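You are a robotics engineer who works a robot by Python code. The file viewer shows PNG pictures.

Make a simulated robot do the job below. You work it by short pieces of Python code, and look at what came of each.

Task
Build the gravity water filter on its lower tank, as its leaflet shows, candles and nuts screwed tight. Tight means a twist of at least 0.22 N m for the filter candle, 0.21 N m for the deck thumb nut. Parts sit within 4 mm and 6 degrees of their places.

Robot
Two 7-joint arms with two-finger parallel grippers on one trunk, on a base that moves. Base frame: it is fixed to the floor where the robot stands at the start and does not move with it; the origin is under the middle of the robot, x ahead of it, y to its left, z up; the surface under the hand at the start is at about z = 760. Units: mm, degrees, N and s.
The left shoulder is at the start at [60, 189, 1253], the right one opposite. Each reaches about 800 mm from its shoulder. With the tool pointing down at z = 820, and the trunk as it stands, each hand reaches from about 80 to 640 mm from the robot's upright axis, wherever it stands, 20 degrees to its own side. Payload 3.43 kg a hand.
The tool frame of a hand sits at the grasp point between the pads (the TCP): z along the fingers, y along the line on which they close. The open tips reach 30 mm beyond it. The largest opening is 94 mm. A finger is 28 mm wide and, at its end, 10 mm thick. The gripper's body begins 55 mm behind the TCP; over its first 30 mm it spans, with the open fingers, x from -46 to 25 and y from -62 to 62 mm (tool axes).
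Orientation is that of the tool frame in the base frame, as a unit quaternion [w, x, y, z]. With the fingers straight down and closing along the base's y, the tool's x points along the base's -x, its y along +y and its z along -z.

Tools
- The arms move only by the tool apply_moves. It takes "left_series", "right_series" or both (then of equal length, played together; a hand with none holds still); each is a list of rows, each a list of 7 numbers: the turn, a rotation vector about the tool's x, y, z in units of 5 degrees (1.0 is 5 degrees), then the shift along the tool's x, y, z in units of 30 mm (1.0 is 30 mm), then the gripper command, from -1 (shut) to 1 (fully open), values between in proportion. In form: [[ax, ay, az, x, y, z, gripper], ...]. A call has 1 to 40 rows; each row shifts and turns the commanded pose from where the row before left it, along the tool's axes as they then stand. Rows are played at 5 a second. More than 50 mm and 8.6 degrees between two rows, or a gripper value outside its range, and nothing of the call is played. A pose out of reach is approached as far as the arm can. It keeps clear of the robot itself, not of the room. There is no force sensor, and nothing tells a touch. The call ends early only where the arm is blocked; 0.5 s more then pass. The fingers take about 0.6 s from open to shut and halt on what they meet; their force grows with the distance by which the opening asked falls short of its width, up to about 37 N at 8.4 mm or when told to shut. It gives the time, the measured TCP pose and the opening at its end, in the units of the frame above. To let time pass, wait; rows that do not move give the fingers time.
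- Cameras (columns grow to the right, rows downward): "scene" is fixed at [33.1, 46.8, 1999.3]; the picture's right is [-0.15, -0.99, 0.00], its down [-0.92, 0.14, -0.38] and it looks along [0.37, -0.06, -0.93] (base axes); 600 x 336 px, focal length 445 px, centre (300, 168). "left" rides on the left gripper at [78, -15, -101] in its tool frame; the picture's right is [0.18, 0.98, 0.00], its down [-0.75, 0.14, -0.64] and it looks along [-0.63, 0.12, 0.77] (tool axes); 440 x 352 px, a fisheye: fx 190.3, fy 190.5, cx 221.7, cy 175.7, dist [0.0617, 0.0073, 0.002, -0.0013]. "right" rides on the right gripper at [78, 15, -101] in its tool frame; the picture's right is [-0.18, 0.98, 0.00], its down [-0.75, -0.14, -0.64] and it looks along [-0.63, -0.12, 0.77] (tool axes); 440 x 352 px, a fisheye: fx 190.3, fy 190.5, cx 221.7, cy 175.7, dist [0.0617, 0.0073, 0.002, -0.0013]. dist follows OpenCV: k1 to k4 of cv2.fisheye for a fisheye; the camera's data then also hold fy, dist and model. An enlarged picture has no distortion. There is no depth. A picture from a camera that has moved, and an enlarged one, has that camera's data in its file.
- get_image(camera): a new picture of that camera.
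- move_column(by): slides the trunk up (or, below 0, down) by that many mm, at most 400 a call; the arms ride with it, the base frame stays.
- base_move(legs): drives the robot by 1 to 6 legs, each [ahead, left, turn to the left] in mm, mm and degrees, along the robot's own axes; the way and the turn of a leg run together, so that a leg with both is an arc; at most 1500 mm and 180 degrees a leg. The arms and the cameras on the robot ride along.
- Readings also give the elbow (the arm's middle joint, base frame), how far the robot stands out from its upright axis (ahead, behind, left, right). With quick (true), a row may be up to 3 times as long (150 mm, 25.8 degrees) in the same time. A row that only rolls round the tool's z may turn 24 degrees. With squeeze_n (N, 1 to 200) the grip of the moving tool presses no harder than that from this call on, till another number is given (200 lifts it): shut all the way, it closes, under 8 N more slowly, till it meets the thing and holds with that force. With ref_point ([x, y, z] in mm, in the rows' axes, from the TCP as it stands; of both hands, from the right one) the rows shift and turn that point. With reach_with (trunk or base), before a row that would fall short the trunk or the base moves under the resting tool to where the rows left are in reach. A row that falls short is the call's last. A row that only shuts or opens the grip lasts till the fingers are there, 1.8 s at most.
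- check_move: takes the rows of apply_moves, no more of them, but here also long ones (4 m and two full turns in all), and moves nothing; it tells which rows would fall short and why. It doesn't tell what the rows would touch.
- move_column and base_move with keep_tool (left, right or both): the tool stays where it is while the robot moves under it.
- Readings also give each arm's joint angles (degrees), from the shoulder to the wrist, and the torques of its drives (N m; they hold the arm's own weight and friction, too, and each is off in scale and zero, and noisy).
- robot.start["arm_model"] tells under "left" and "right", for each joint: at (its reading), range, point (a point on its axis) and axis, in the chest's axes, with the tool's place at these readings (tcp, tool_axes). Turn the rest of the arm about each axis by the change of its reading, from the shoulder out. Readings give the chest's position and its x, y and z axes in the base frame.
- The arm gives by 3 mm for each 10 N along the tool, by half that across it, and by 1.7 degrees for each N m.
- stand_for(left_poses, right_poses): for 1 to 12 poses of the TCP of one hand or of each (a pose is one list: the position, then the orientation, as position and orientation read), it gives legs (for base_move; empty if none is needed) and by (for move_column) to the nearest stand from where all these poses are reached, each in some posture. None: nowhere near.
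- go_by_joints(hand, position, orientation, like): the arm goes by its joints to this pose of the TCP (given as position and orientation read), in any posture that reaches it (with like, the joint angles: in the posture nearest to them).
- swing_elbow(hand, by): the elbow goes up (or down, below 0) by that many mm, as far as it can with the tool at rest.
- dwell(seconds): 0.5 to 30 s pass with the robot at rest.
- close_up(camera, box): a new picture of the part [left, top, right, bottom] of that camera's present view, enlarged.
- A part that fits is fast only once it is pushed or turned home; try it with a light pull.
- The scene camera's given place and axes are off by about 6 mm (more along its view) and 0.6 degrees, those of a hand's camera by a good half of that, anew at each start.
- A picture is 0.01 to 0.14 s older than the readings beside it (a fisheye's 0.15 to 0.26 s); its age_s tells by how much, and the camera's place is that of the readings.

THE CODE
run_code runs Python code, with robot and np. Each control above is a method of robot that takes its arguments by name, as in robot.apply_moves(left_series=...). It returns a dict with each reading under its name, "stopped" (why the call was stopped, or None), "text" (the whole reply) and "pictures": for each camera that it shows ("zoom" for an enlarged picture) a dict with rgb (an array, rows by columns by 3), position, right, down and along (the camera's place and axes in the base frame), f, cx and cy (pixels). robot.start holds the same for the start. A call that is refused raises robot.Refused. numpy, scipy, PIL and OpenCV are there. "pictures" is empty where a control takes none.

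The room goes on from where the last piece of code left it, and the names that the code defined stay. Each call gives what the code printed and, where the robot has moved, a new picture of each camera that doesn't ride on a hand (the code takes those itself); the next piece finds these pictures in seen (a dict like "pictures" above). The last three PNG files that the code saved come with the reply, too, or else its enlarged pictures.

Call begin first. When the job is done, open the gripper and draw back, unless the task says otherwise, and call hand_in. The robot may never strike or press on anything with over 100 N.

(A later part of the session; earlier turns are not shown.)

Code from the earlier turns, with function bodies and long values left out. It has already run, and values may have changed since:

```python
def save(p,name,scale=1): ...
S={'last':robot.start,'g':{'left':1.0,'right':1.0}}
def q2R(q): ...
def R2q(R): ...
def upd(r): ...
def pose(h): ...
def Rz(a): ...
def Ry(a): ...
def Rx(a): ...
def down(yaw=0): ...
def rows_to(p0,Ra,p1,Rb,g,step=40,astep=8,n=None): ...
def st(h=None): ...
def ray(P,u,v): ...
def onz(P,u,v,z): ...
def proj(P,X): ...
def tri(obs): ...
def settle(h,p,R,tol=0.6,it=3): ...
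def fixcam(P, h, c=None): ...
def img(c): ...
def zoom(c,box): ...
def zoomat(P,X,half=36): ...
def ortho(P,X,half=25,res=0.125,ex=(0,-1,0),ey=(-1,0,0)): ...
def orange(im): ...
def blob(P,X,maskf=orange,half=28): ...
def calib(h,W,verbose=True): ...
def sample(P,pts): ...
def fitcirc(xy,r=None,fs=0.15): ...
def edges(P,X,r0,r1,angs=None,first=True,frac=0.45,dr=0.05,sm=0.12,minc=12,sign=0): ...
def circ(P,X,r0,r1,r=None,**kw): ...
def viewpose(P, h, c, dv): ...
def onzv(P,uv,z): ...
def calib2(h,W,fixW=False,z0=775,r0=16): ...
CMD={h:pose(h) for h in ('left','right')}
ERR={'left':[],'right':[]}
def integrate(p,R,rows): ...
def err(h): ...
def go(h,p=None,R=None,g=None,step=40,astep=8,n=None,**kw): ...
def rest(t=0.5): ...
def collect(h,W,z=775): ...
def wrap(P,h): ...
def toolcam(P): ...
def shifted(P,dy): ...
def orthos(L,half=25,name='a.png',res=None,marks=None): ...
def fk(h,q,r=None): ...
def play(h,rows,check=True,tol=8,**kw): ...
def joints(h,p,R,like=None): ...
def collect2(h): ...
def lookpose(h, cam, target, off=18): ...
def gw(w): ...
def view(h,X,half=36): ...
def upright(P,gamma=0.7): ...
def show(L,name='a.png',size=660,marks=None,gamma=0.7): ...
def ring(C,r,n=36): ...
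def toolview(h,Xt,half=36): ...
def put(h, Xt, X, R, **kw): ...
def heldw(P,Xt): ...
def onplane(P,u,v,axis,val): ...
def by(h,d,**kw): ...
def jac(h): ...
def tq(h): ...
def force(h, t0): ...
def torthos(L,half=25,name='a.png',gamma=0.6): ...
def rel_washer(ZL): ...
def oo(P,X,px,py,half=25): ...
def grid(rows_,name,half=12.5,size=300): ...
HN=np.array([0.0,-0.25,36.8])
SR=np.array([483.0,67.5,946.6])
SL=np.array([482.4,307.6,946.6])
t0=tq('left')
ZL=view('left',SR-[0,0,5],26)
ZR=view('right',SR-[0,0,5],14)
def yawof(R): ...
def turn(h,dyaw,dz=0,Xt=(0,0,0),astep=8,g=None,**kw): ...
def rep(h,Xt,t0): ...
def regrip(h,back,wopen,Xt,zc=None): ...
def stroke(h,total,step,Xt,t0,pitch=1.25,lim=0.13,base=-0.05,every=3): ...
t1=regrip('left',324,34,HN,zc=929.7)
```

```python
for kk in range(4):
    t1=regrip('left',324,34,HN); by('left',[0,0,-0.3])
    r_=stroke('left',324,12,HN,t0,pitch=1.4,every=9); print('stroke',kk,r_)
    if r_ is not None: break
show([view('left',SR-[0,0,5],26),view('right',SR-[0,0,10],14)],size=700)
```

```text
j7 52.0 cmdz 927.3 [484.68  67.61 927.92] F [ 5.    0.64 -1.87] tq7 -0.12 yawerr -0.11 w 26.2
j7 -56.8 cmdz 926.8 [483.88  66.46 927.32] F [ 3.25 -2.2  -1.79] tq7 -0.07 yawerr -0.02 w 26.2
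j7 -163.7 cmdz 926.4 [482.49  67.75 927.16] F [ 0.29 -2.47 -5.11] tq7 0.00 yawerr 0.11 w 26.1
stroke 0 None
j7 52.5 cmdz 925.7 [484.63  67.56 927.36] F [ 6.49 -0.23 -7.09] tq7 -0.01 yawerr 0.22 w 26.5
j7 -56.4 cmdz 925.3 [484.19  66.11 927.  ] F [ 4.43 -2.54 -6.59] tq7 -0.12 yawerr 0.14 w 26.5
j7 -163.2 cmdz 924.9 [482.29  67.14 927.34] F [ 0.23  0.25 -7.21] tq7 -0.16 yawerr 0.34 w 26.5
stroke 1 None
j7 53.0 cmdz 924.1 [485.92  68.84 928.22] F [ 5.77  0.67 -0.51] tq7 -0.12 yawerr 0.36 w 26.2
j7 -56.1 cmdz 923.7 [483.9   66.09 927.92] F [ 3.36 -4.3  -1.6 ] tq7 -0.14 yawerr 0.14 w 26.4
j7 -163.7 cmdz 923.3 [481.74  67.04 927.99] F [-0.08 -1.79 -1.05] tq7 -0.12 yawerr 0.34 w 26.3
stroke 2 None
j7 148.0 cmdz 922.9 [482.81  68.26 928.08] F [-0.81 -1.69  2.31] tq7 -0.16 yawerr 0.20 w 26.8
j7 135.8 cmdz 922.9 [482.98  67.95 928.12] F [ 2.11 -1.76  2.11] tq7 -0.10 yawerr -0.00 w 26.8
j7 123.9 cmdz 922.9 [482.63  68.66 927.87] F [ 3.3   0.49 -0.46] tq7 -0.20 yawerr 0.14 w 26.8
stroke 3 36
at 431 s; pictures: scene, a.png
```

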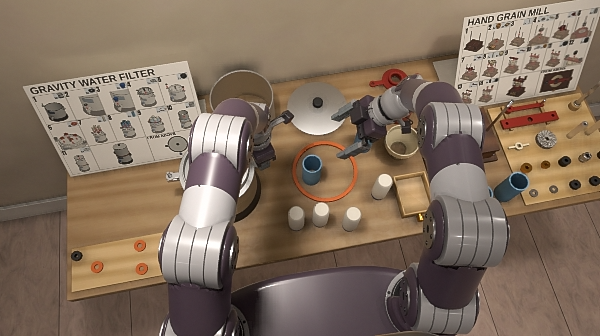

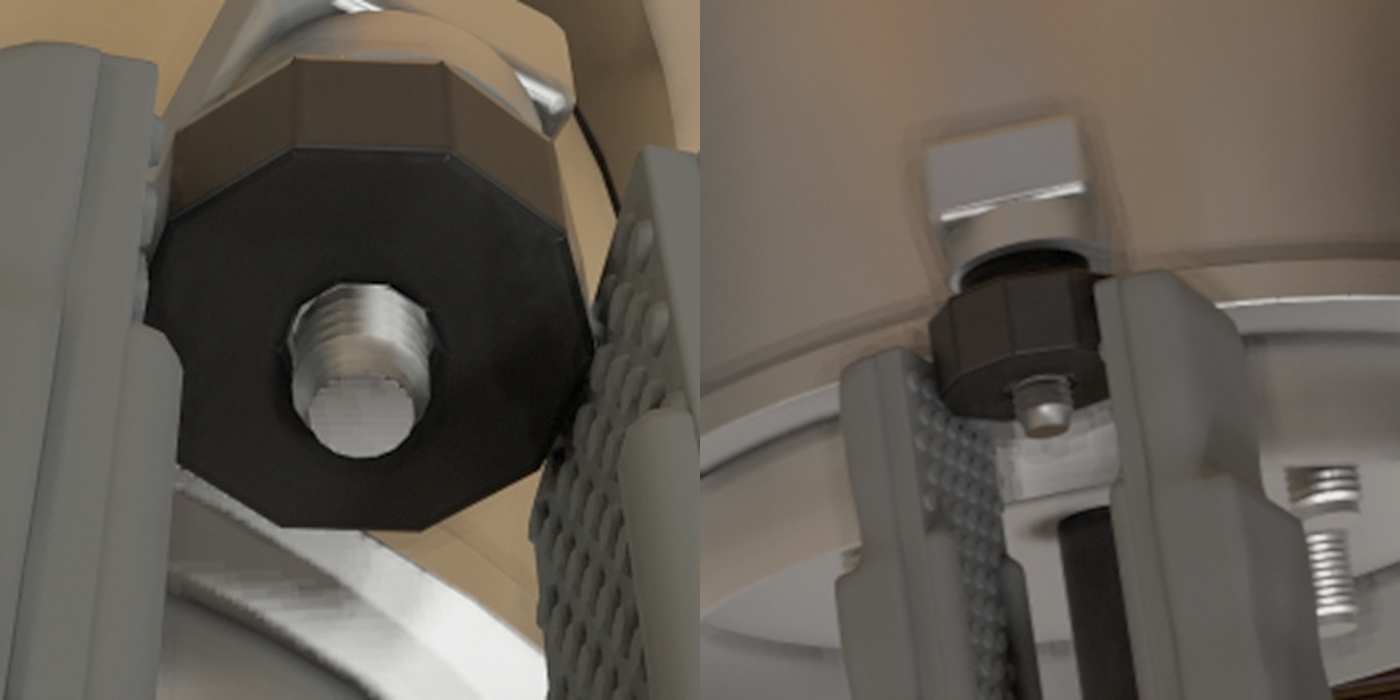

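```python
CMD['left']=(CMD['left'][0]+[0,0,4.5],CMD['left'][1])
L=[toolcam(toolview('left',[0,0,22],26))]
for i in range(12):
    turn('left',-4,0,HN,check=False); rest(); rep('left',HN,t0)
    if tq('left')[6]<-0.42: break
L.append(toolcam(toolview('left',[0,0,22],26)))
torthos([(T,[0,0,22]) for T in L],half=20)
```

```text
j7 120.0 cmdz 927.4 [483.74  68.31 927.56] F [2.83 0.91 1.83] tq7 -0.23 yawerr 0.13 w 26.8
j7 116.1 cmdz 927.4 [484.1   68.16 927.85] F [ 3.65  0.93 -0.91] tq7 -0.20 yawerr 0.14 w 26.8
j7 112.3 cmdz 927.4 [483.91  67.77 927.69] F [ 3.56  0.6  -0.7 ] tq7 -0.23 yawerr 0.32 w 26.8
j7 108.4 cmdz 927.4 [483.34  68.6  928.07] F [ 4.    0.79 -1.31] tq7 -0.35 yawerr 0.27 w 26.8
j7 104.6 cmdz 927.4 [483.6   68.17 928.11] F [2.53 1.21 2.78] tq7 -0.29 yawerr 0.54 w 26.8
j7 100.6 cmdz 927.4 [483.37  68.35 928.16] F [ 4.58  0.54 -2.06] tq7 -0.30 yawerr 0.41 w 26.8
j7 96.6 cmdz 927.4 [483.7   68.62 927.71] F [2.98 1.11 2.02] tq7 -0.32 yawerr 0.34 w 26.8
j7 92.7 cmdz 927.4 [483.78  68.36 927.47] F [ 3.82  1.08 -0.63] tq7 -0.34 yawerr 0.19 w 26.8
j7 89.3 cmdz 927.4 [483.92  67.99 927.22] F [ 4.7   0.79 -2.12] tq7 -0.35 yawerr 0.75 w 26.8
j7 84.5 cmdz 927.4 [484.56  68.67 927.22] F [3.84 1.04 0.65] tq7 -0.40 yawerr 0.40 w 26.8
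j7 81.1 cmdz 927.4 [484.52  68.04 927.52] F [4.41 1.3  2.73] tq7 -0.38 yawerr 0.68 w 26.8
j7 77.0 cmdz 927.4 [483.76  68.46 928.54] F [2.69 0.57 2.26] tq7 -0.35 yawerr 0.26 w 26.5
at 444 s; pictures: scene, a.png
```

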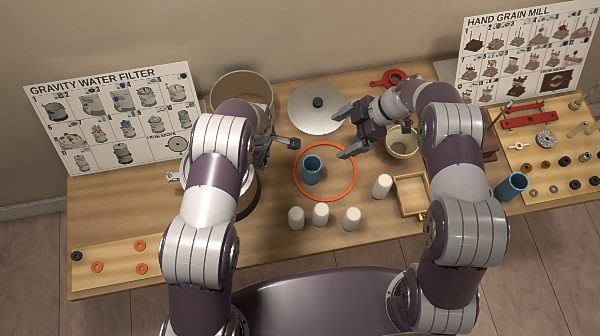

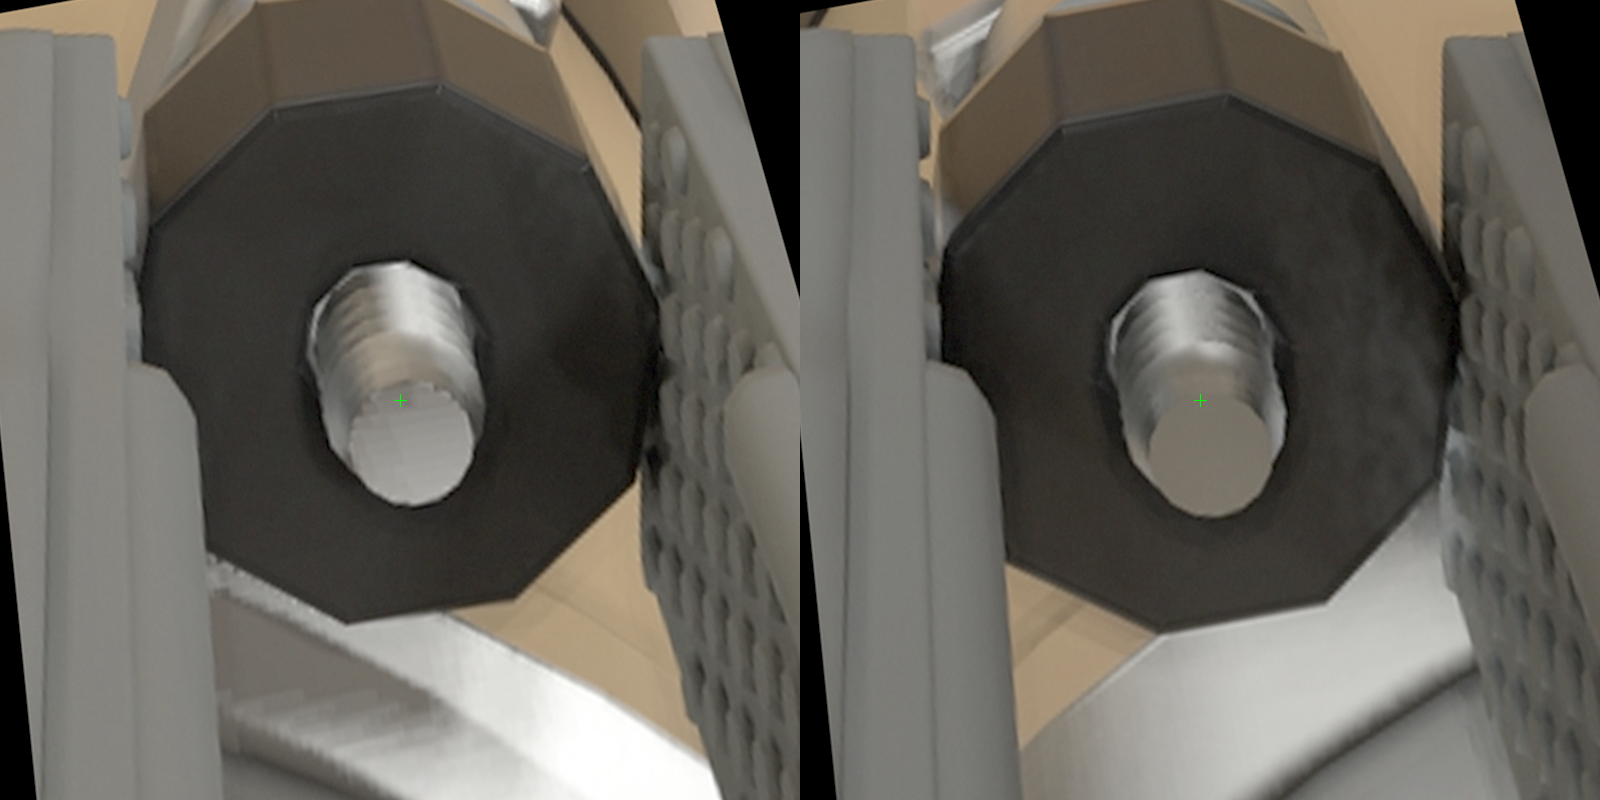

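```python
for i in range(5):
    turn('left',-4,0,HN,check=False); rest(); rep('left',HN,t0)
    qs=[tq('left')[6]]
    for j in range(2): rest(); qs.append(tq('left')[6])
    print(qs)
    if np.mean(qs)<-0.43: break
L.append(toolcam(toolview('left',[0,0,22],26)))
go('left',g=gw(36)); rest(); rep('left',HN,t0); L.append(toolcam(toolview('left',[0,0,22],26)))
torthos([(T,[0,0,22]) for T in L[-2:]],half=20)
```

```text
j7 72.4 cmdz 927.4 [484.26  67.82 928.01] F [ 2.21 -0.62  3.04] tq7 -0.31 yawerr 0.56 w 26.5
[np.float64(-0.31), np.float64(-0.28), np.float64(-0.19)]
j7 68.2 cmdz 927.4 [484.02  67.86 927.65] F [2.71 0.42 2.21] tq7 -0.30 yawerr 0.21 w 26.4
[np.float64(-0.3), np.float64(-0.15), np.float64(-0.14)]
j7 64.2 cmdz 927.4 [483.8   67.92 927.14] F [3.36 0.45 2.  ] tq7 -0.19 yawerr 0.16 w 26.1
[np.float64(-0.19), np.float64(-0.1), np.float64(-0.13)]
j7 60.2 cmdz 927.4 [484.25  67.7  927.52] F [ 2.87 -1.54  2.08] tq7 -0.21 yawerr 0.41 w 26.0
[np.float64(-0.21), np.float64(-0.27), np.float64(-0.23)]
j7 56.3 cmdz 927.4 [483.13  68.23 927.5 ] F [ 3.3  -1.54  0.1 ] tq7 -0.36 yawerr 0.71 w 26.0
[np.float64(-0.36), np.float64(-0.25), np.float64(-0.28)]
j7 56.1 cmdz 927.4 [482.4   68.19 927.17] F [-0.05 -0.26  0.06] tq7 -0.06 yawerr 0.24 w 36.2
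at 455 s; pictures: scene, a.png
```

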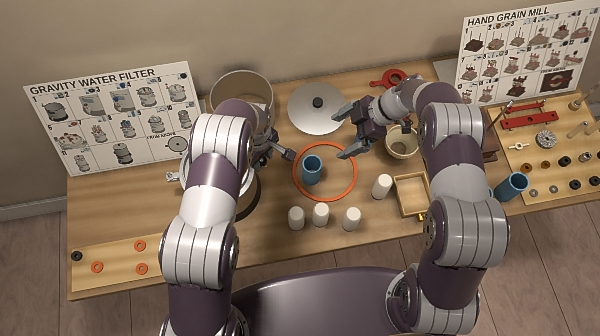

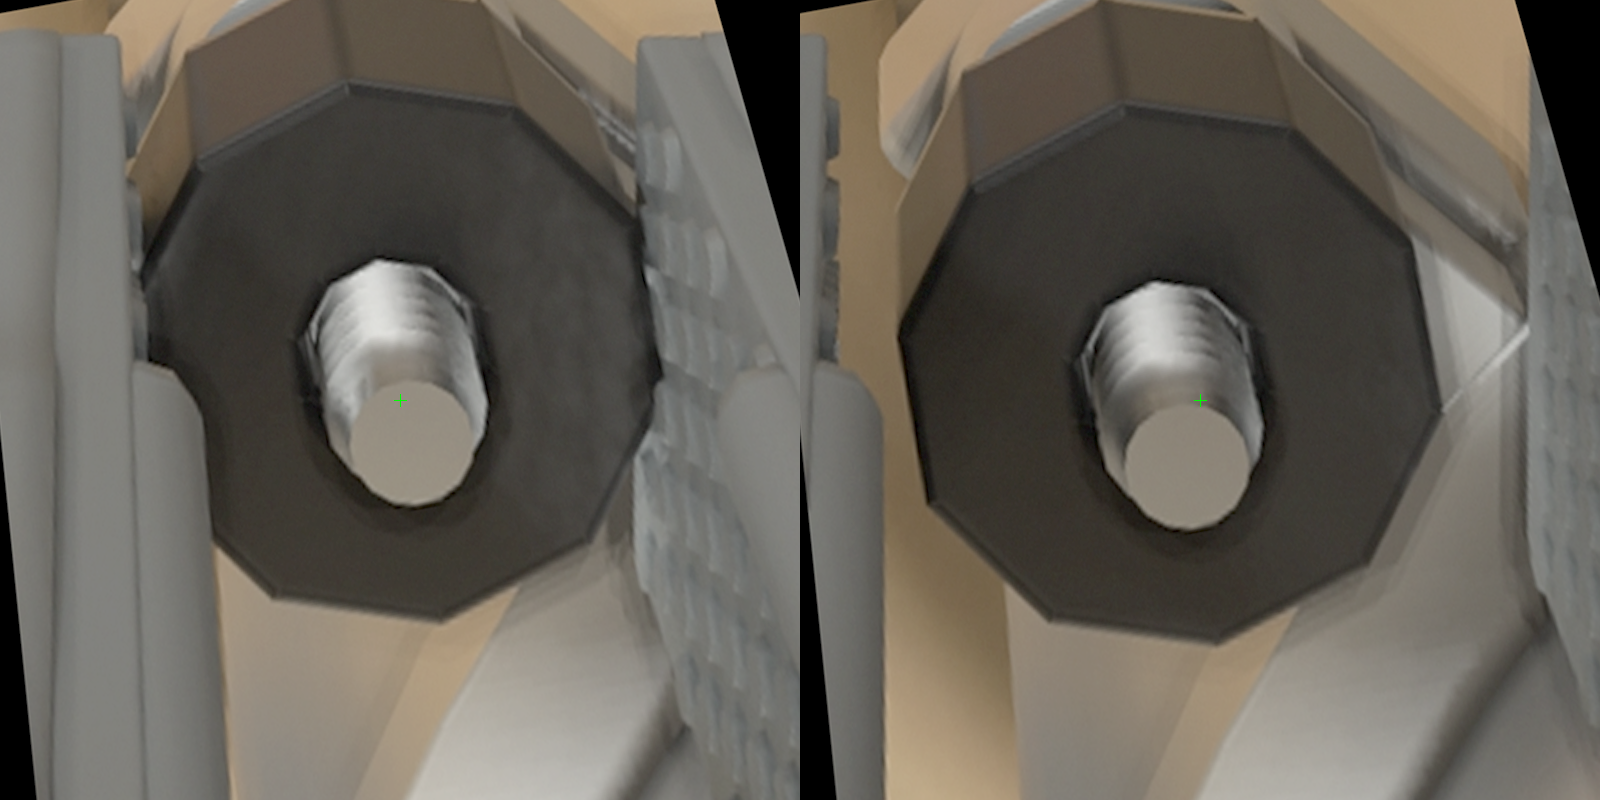

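```python
go('left',g=-1); rest(); print('base',tq('left')[6])
L=[toolcam(toolview('left',[0,0,22],26))]
for i in range(7):
    turn('left',-4,0,HN,check=False); print('%.2f'%tq('left')[6],'yawerr %.2f'%err('left')[5],S['last']['left_gripper_width'],S['last']['left_joint angles'][6])
L.append(toolcam(toolview('left',[0,0,22],26)))
go('left',g=gw(36)); rest(); print('free',tq('left')[6],err('left'))
torthos([(T,[0,0,22]) for T in L[-2:]],half=20)
```

```text
base -0.04
-0.49 yawerr 0.72 26.1 52.6
-0.56 yawerr 0.77 26.1 48.6
-0.61 yawerr 1.07 26.1 44.7
-0.62 yawerr 1.18 26.1 40.8
-0.64 yawerr 1.09 26.1 36.7
-0.60 yawerr 1.36 26.2 32.7
-0.65 yawerr 1.33 26.2 29.2
free -0.05 [-1.68  1.09 -0.76 -0.01  0.11  0.06]
at 461 s; pictures: scene, a.png
```

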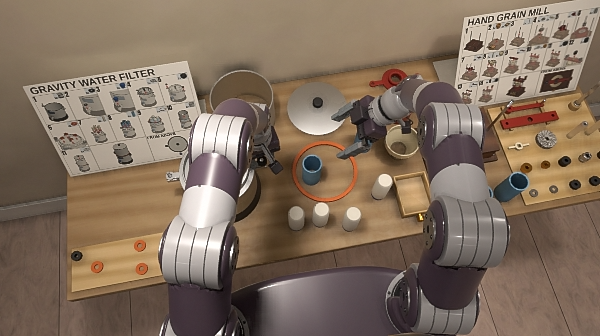

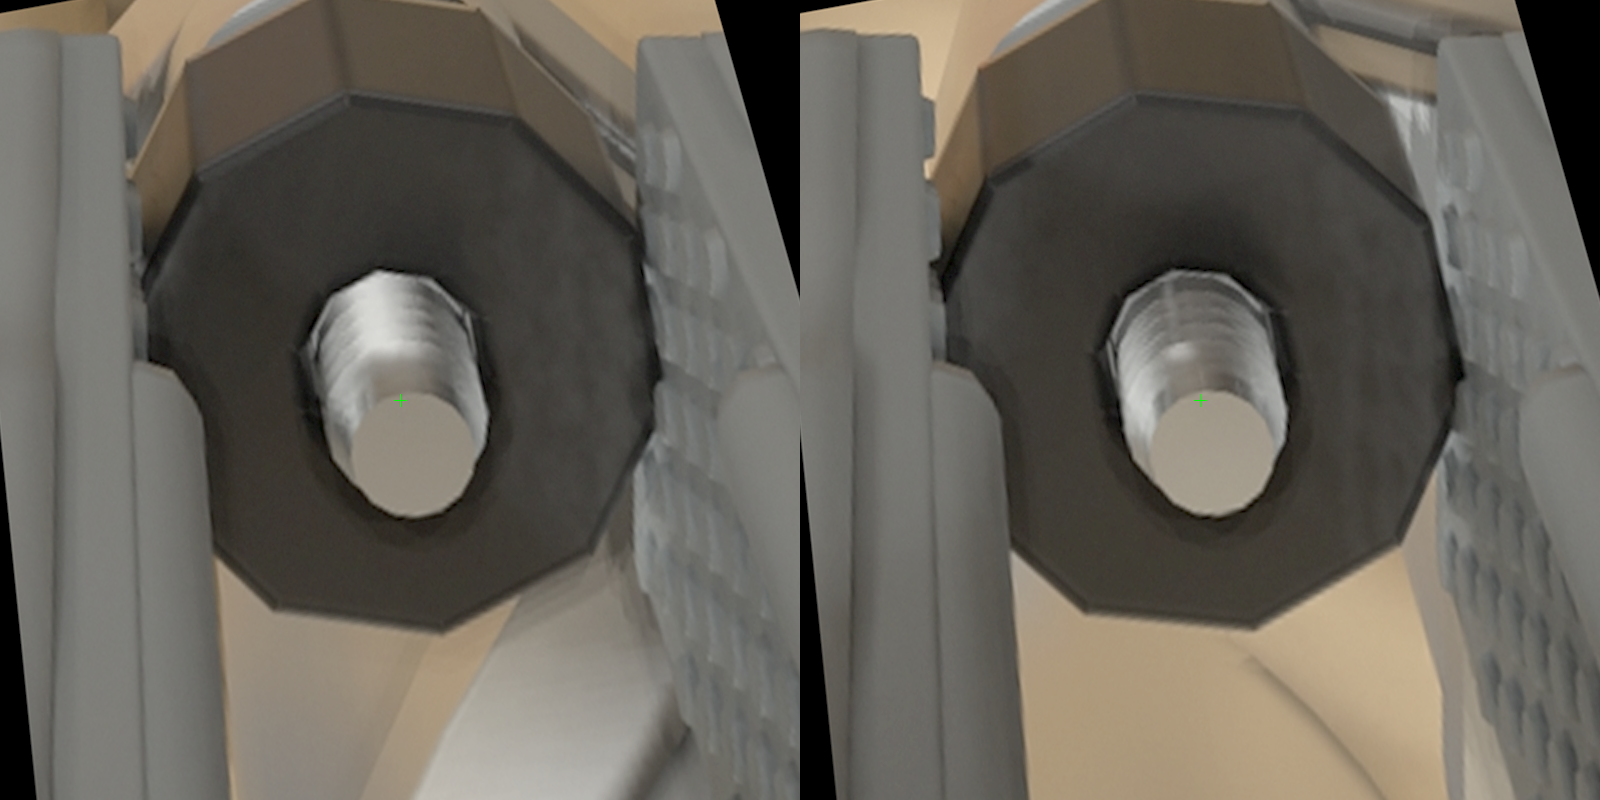

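```python
by('left',[0,0,70],step=20); CMD['left']=(CMD['left'][0]+np.mean(ERR['left'][-1:],0)[:3]*0.5,CMD['left'][1])
go('left',R=down(0)); rest(); Zs=view('left',SR-[0,0,10],26)
go('left',[400,400,1040]); go('left',[345,608,940],g=gw(60))
N1=np.array([345.5,606.5,785]); NV=[]
for p,yaw in [([340,607,860],0),([346,602,860],70)]:
    go('left',p,down(yaw)); rest(); NV.append(view('left',N1,28)); print(err('left'))
orthos([(Z,N1) for Z in NV],half=25,name='a.png'); show([Zs,view('right',SR-[0,0,10],14)],'b.png')
```

```text
[ 0.4  -1.    0.9   0.    0.23  0.  ]
[-0.6   0.3   0.2  -0.1   0.35 -0.2 ]
at 472 s; pictures: scene, a.png, b.png
```

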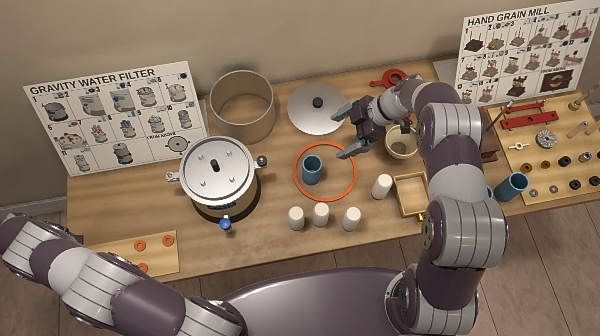

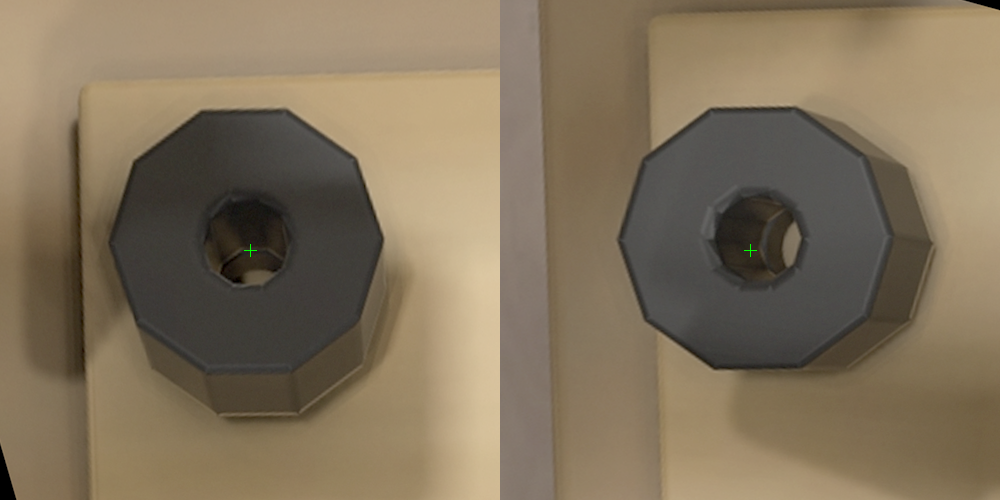

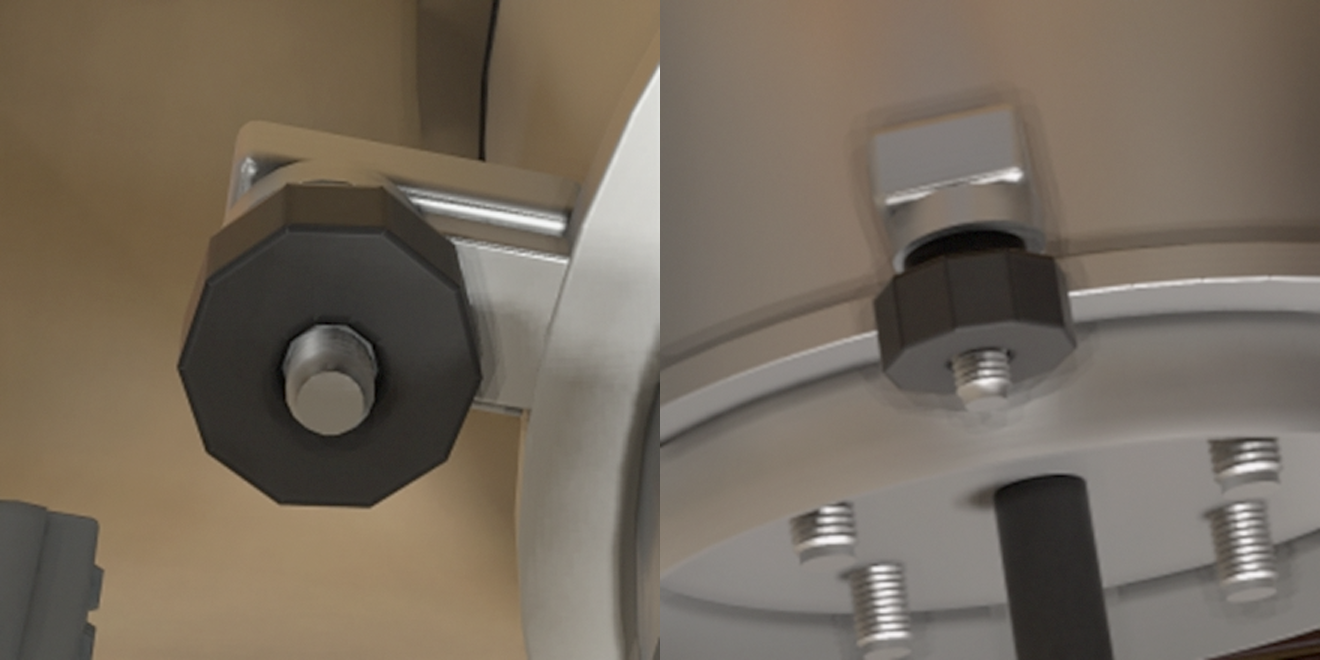

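```python
N1=np.array([346.6,606.5,785])
go('left',[346.6,606.5,830],down(18.5),g=gw(42)); 
go('left',[346.6,606.5,804.5],step=10); rest(); Zb=view('left',N1,30); print(Zb['tcp'])
torthos([(toolcam(Zb),[0,0,Zb['tcp'][2]-785])],half=25)
```

```text
[344.02 607.09 805.63]
at 476 s; pictures: scene, a.png
```

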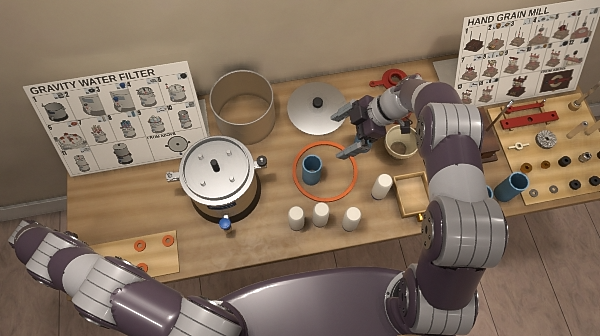

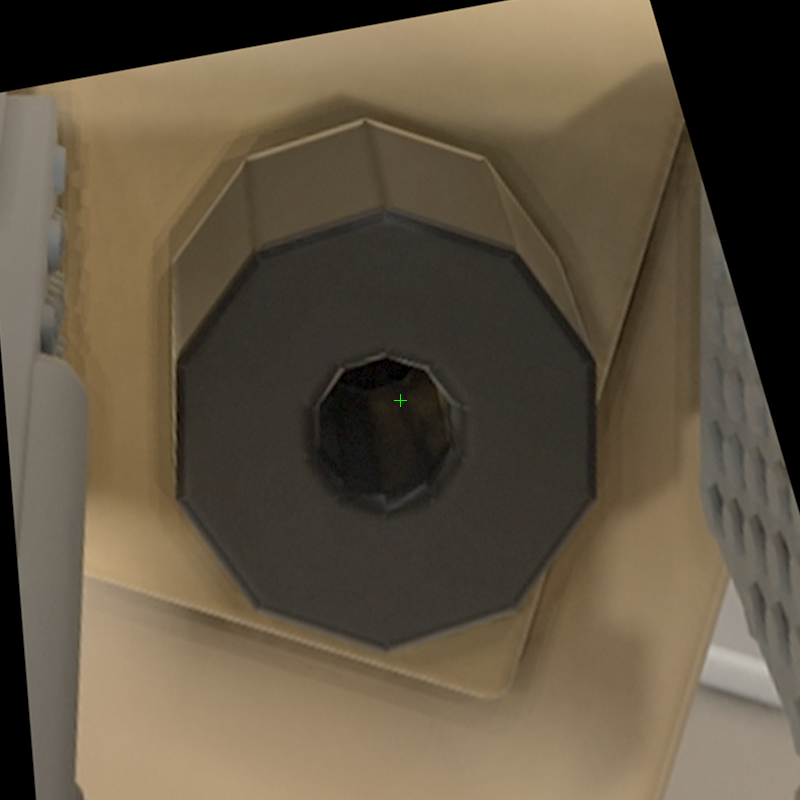

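```python
def byt(h,d,**kw): return by(h,CMD[h][1]@np.array(d,float),**kw)
byt('left',[-1.6,-0.85,0.5]); go('left',g=-1,squeeze_n=30); rest()
by('left',[0,0,40],step=15); rest(); st('left')
HT=toolcam(toolview('left',[0,0,22],30)); torthos([(HT,[0,0,19.8])],half=20)
go('left',[346,560,1020],down(0),step=30); go('left',[482.4,307.6,1020],step=30)
put('left',HN,SL+[0,0,6],down(80),step=10); rest(); st('left'); ZA=view('left',SL-[0,0,5],26)
turn('left',-80,0,HN); rest(); ZB=view('left',SL-[0,0,5],26)
print(heldw(ZA,HN),heldw(ZB,HN))
torthos([(toolcam(Z),[0,0,Z['tcp'][2]-925]) for Z in (ZA,ZB)],half=20,name='b.png')
```

```text
left t 479.0 p [348.2 605.5 843.7] yaw 18.9 z [-0.003, 0.004, -1.0] w 26.2 j [55.4, 79.8, 18.9, 42.8, -0.1, 38.3, -36.5] tq [0.05, -20.68, -6.76, -4.13, -0.01, -0.04, -0.05] stop None
left t 486.6 p [482.4 308.1 988.7] yaw 80.0 z [-0.003, -0.003, -1.0] w 26.2 j [15.9, 40.4, 31.9, 75.7, 0.2, 32.2, 64.1] tq [-0.04, -17.27, -6.77, -3.67, 0.02, 0.0, -0.09] stop None
[482.05 308.14 951.85] [482.99 309.16 951.64]
at 489 s; pictures: scene, a.png, b.png
```

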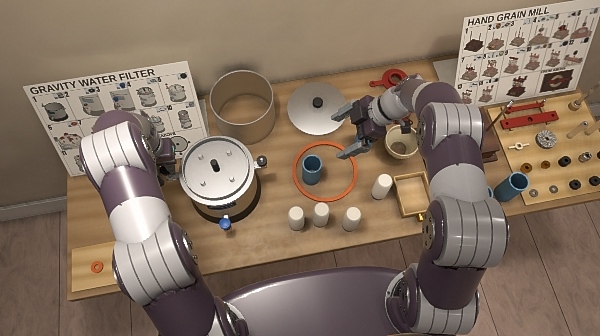

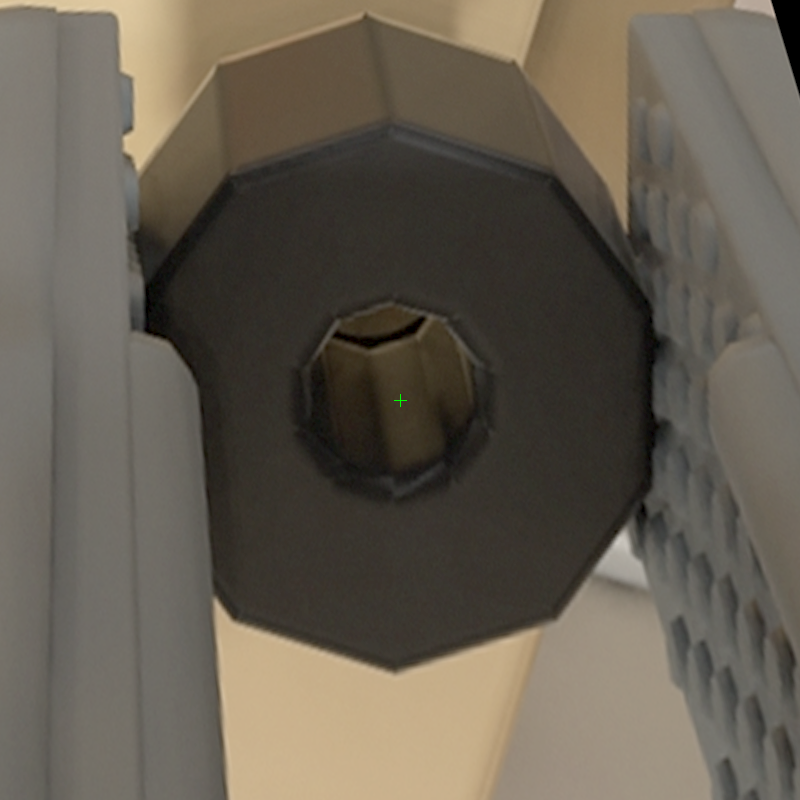

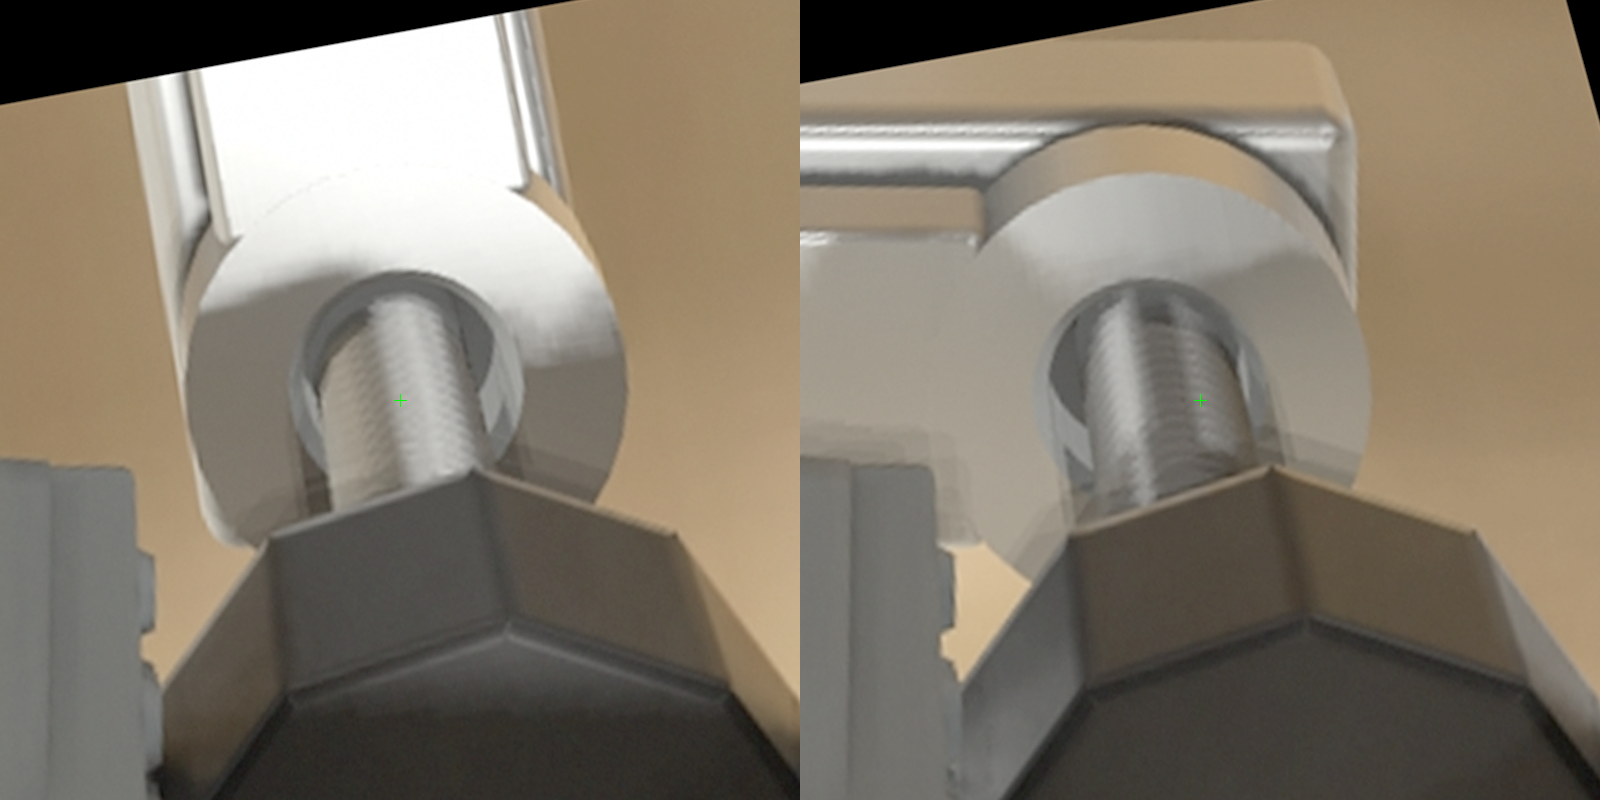

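```python
byt('left',[-0.35,-1.55,3]); rest(); t0=tq('left'); ZB=view('left',SL-[0,0,5],26)
torthos([(toolcam(Z),[0,0,Z['tcp'][2]-925]) for Z in (ZB,)],half=20,name='a.png')
for i in range(14):
    by('left',[0,0,-1.5 if i<4 or i>7 else -2.5]); rest(); F=force('left',t0); P=img('left'); print(round(CMD['left'][0][2]-36.8,1),heldw(P,HN),F)
    if F[2]>5.5: break
show([view('left',SL-[0,0,5],26)],'b.png')
```

```text
948.1 [483.41 306.85 948.24] [-0.7  -0.65  3.28]
946.6 [483.16 306.5  948.29] [-2.1   0.99  8.71]
at 493 s; pictures: scene, a.png, b.png
```

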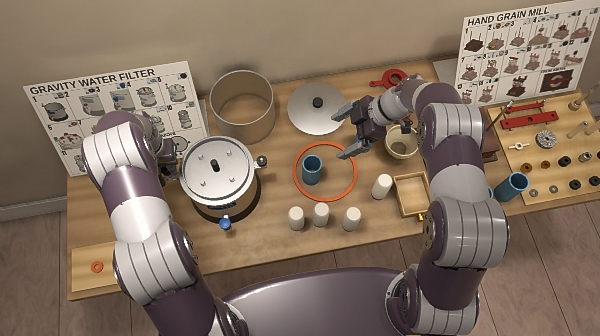

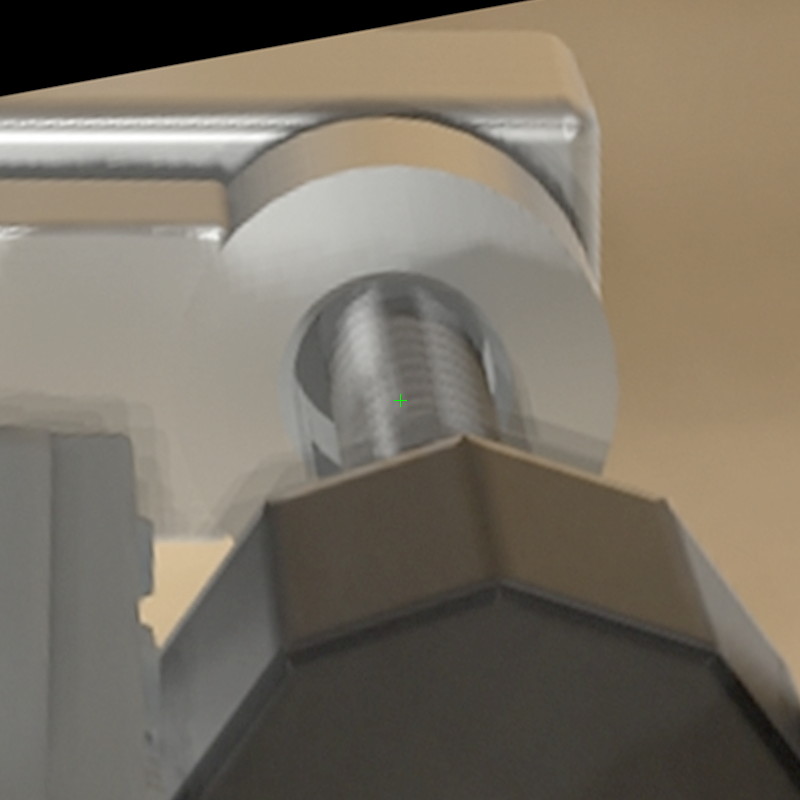

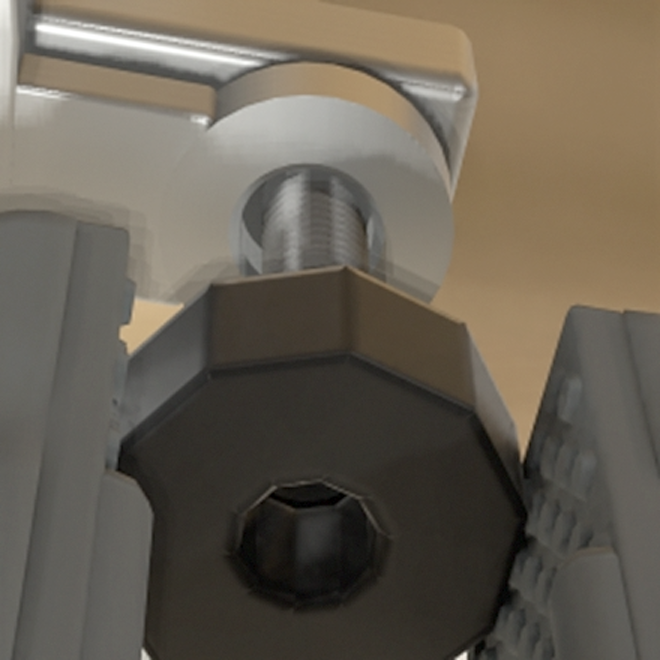

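```python
by('left',[0,0,3]); by('left',[0,0.8,0]); rest(); ZB=view('left',SL-[0,0,5],26)
torthos([(toolcam(Z),[0,0,Z['tcp'][2]-925]) for Z in (ZB,)],half=20,name='a.png')
for i in range(14):
    by('left',[0,0,-1.5 if i<4 or i>7 else -2.5]); rest(); F=force('left',t0); P=img('left'); print(round(CMD['left'][0][2]-36.8,1),heldw(P,HN),F)
    if F[2]>5.5: break
ZB=view('left',SL-[0,0,5],26)
torthos([(toolcam(Z),[0,0,Z['tcp'][2]-925]) for Z in (ZB,)],half=20,name='b.png')
```

```text
948.1 [483.11 307.18 948.77] [-0.63 -1.09  2.34]
946.6 [483.11 307.35 948.79] [-1.59 -0.88  6.18]
at 496 s; pictures: scene, a.png, b.png
```

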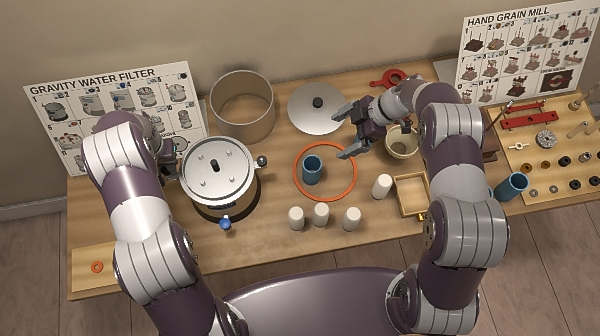

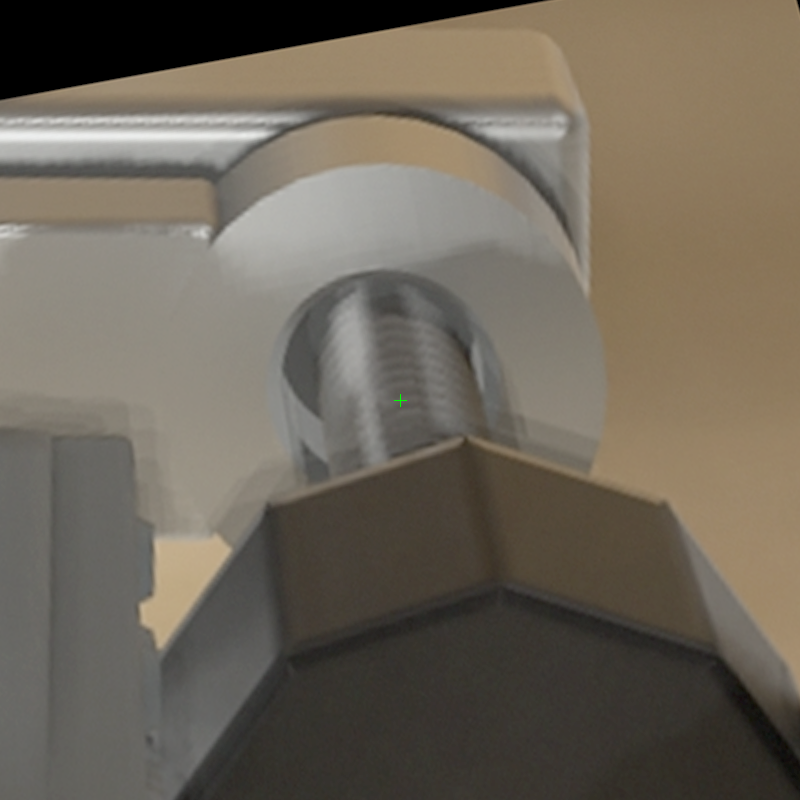

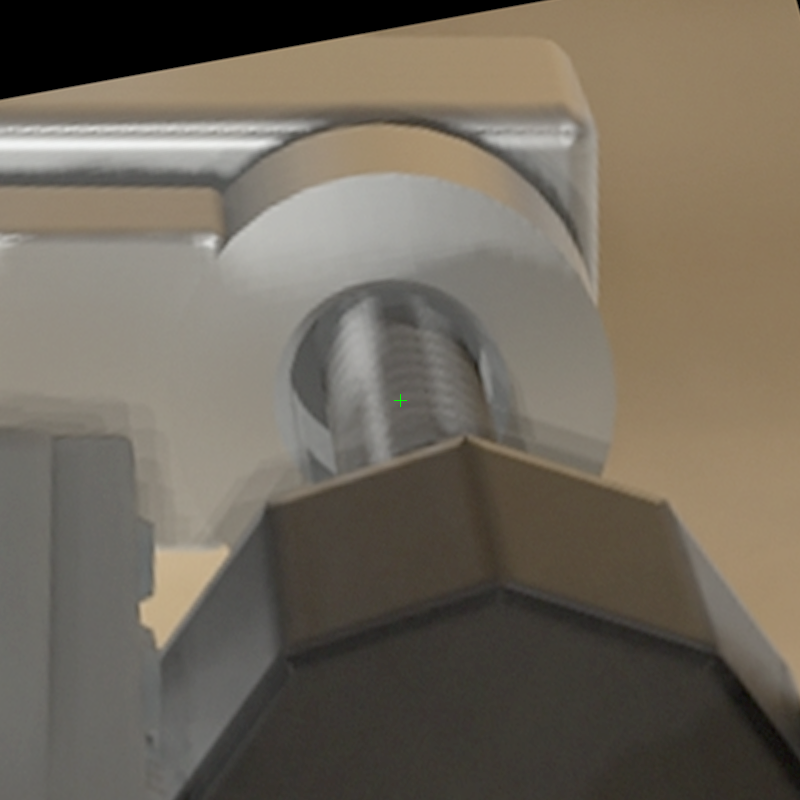

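```python
def wiggle(h,r,n=10,dz=0):
    p,R=CMD[h]; g=S['g'][h]; pts=[p+[r*np.cos(a),r*np.sin(a),dz*i/n] for i,a in enumerate(np.linspace(0,2*np.pi,n+1))]+[p+[0,0,dz]]
    rows=[];q=p
    for w in pts: rows+=rows_to(q,R,w,R,g,n=1); q=w
    return play(h,rows,check=False)
by('left',[0,0.5,0.3]); rest(); rep('left',HN,t0)
for r_ in (0.7,1.2,1.7):
    wiggle('left',r_); rest(); P=rep('left',HN,t0)
    if force('left',t0)[2]<1.5: break
ZB=view('left',SL-[0,0,5],26)
torthos([(toolcam(Z),[0,0,Z['tcp'][2]-925]) for Z in (ZB,)],half=20,name='b.png')
```

```text
j7 -15.4 cmdz 946.9 [483.16 307.35 948.79] F [-1.41 -0.79  5.87] tq7 -0.05 yawerr 0.11 w 26.2
j7 -15.5 cmdz 946.9 [483.46 308.3  947.64] F [-1.14 -0.62  5.78] tq7 -0.05 yawerr 0.11 w 26.2
j7 -15.6 cmdz 946.9 [480.64 307.8  945.66] F [-2.29 -1.49  0.24] tq7 -0.05 yawerr 0.11 w 26.2
at 503 s; pictures: scene, b.png
```

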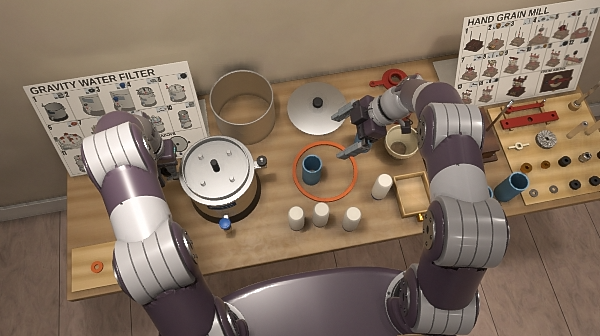

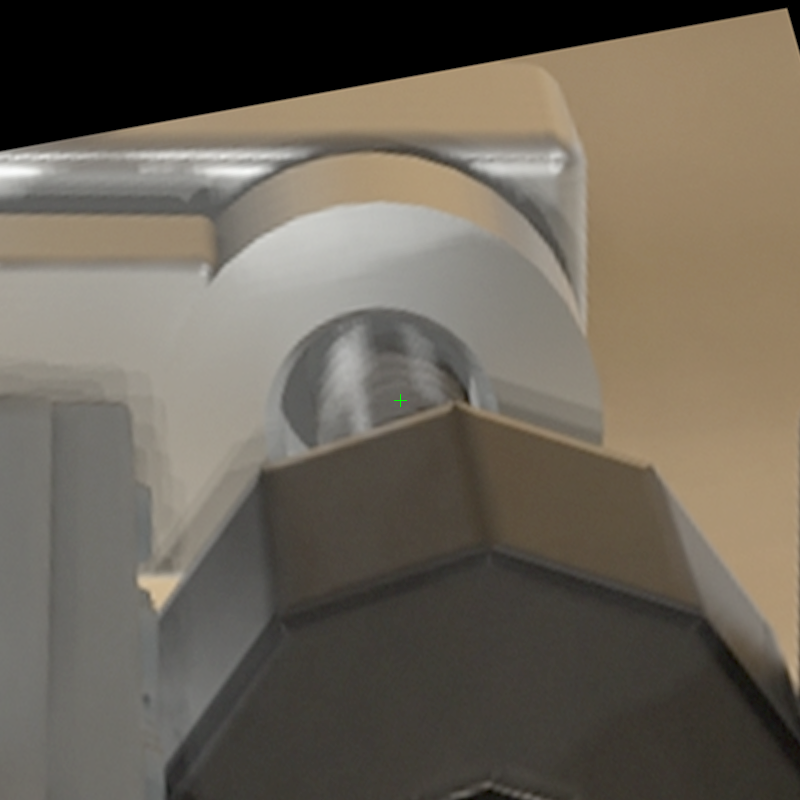

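```python
by('left',[-0.6,-0.2,0])
for i in range(14):
    by('left',[0,0,-3 if i<4 else -1]); rest(); F=force('left',t0); P=img('left'); print(round(CMD['left'][0][2]-36.8,1),heldw(P,HN),F)
    if F[2]>4.5: break
assert heldw(P,HN)[2]<933
go('left',g=-1,squeeze_n=200)
HN2=np.array([-0.5,-0.25,36.8])
print(stroke('left',144,24,HN2,t0,pitch=1.25,lim=0.2))
def resync(h,keepR=True,n=1):
    # take the commanded place from the readings (free of contact)
    P=img(h); CMD[h]=(P['tcp'].copy(),CMD[h][1])
for kk in range(3):
    t1=regrip('left',324,34,HN2); print('err',err('left')); by('left',[0,0,-0.3])
    r_=stroke('left',324,18,HN2,t0,pitch=1.25,lim=0.2,every=9); print('stroke',kk,r_)
    if r_ is not None: break
show([view('left',SL-[0,0,5],26)],'b.png')
```

```text
943.9 [481.92 307.68 943.36] [-2.58 -0.59  1.03]
940.9 [481.42 307.38 940.71] [-3.   -0.26  0.86]
937.9 [481.51 308.1  937.09] [-0.49 -0.56 -0.24]
934.9 [480.86 307.85 933.99] [ 0.12 -0.35 -0.81]
933.9 [480.51 307.73 932.97] [-2.06 -0.62  0.43]
932.9 [481.61 307.03 931.62] [-1.85 -0.3  -1.18]
931.9 [480.96 306.53 930.62] [-3.07 -0.32  0.59]
930.9 [480.86 306.65 930.58] [-3.15 -0.05  2.75]
929.9 [480.81 306.55 930.58] [-3.98 -0.27  5.64]
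j7 -87.4 cmdz 929.7 [481.8  307.45 930.79] F [-0.29 -0.64  2.21] tq7 -0.09 yawerr 0.39 w 26.1
j7 -159.9 cmdz 929.4 [481.46 307.7  929.54] F [-0.07 -0.9   2.2 ] tq7 -0.02 yawerr 0.11 w 26.1
None
err [ 0.4  -0.64  0.7  -0.11  0.11  0.23]
j7 2.7 cmdz 928.5 [481.65 307.56 928.38] F [ 0.92 -1.45  1.15] tq7 -0.12 yawerr 0.30 w 26.3
j7 -159.8 cmdz 928.0 [482.17 307.97 928.7 ] F [ 1.72 -4.16 -5.55] tq7 -0.10 yawerr 0.11 w 26.3
stroke 0 None
err [ 0.15 -0.38  0.52  0.11  0.23  0.23]
j7 1.9 cmdz 927.1 [482.3  307.79 927.92] F [ 2.52 -4.09 -4.63] tq7 -0.05 yawerr 0.19 w 26.2
j7 -160.3 cmdz 926.6 [482.2  307.96 926.96] F [ 0.8  -4.28 -7.17] tq7 -0.04 yawerr -0.11 w 26.2
stroke 1 None
err [-0.8   0.08  2.15  0.    0.11  0.  ]
j7 1.8 cmdz 925.7 [482.83 307.79 928.25] F [ 3.05 -3.66 -1.01] tq7 -0.13 yawerr 0.30 w 26.6
j7 -160.0 cmdz 925.1 [481.39 307.56 927.67] F [ 0.39 -5.39 -3.11] tq7 -0.12 yawerr 0.47 w 26.6
stroke 2 None
at 592 s; pictures: scene, b.png
```

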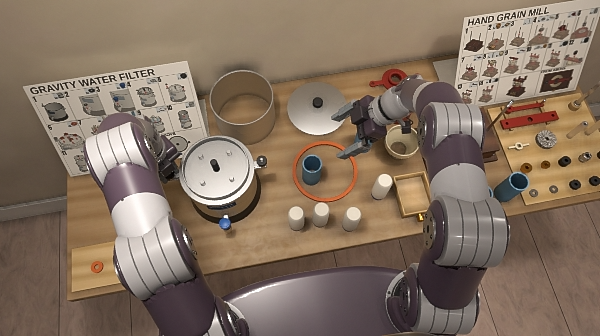

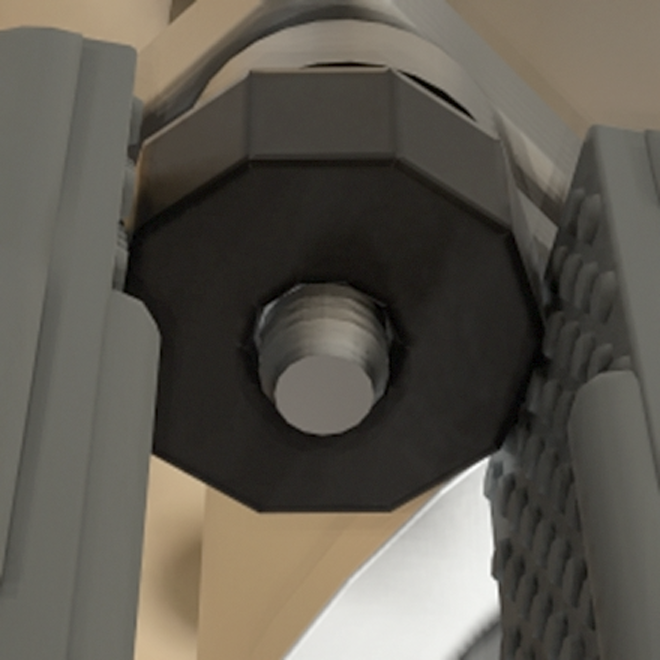

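```python
def tighten(h,total,Xt,t0,target=0.40,base=-0.05,coarse=10,fine=4,log=True):
    done=0; hist=[]
    while done<total:
        q=-(tq(h)[6]-base); s_=fine if q>0.16 else coarse; s_=min(s_,total-done)
        turn(h,-s_,0,Xt,check=False); done+=s_; q=-(tq(h)[6]-base); hist.append((done,round(float(q),2),round(float(err(h)[5]),1),S['last'][h+'_gripper_width']))
        if len(hist)>1 and q>=target and hist[-2][1]>=target-0.07: break
        if q>target+0.1: break
    if log: print(hist[-18:])
    return done<total
t1=regrip('left',324,34,HN2); print('err',err('left')); CMD['left']=(CMD['left'][0]+[0,0,err('left')[2]],CMD['left'][1])
ok=tighten('left',324,HN2,t0); print(ok)
show([view('left',SL-[0,0,5],26)],'b.png')
```

```text
err [-1.06 -0.57  1.97 -0.34  0.23  0.  ]
[(250, 0.26, 0.6, 26.9), (254, 0.12, 0.5, 26.7), (264, 0.2, 0.3, 26.3), (268, 0.27, 0.5, 26.3), (272, 0.2, 0.7, 26.3), (276, 0.26, 0.6, 26.2), (280, 0.21, 0.6, 26.2), (284, 0.26, 0.5, 26.2), (288, 0.2, 0.6, 26.2), (292, 0.3, 0.7, 26.2), (296, 0.31, 0.7, 26.2), (300, 0.3, 0.5, 26.2), (304, 0.27, 0.8, 26.2), (308, 0.32, 0.6, 26.2), (312, 0.28, 0.5, 26.2), (316, 0.33, 0.6, 26.2), (320, 0.27, 0.9, 26.2), (324, 0.32, 0.7, 26.2)]
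False
at 630 s; pictures: scene, b.png
```

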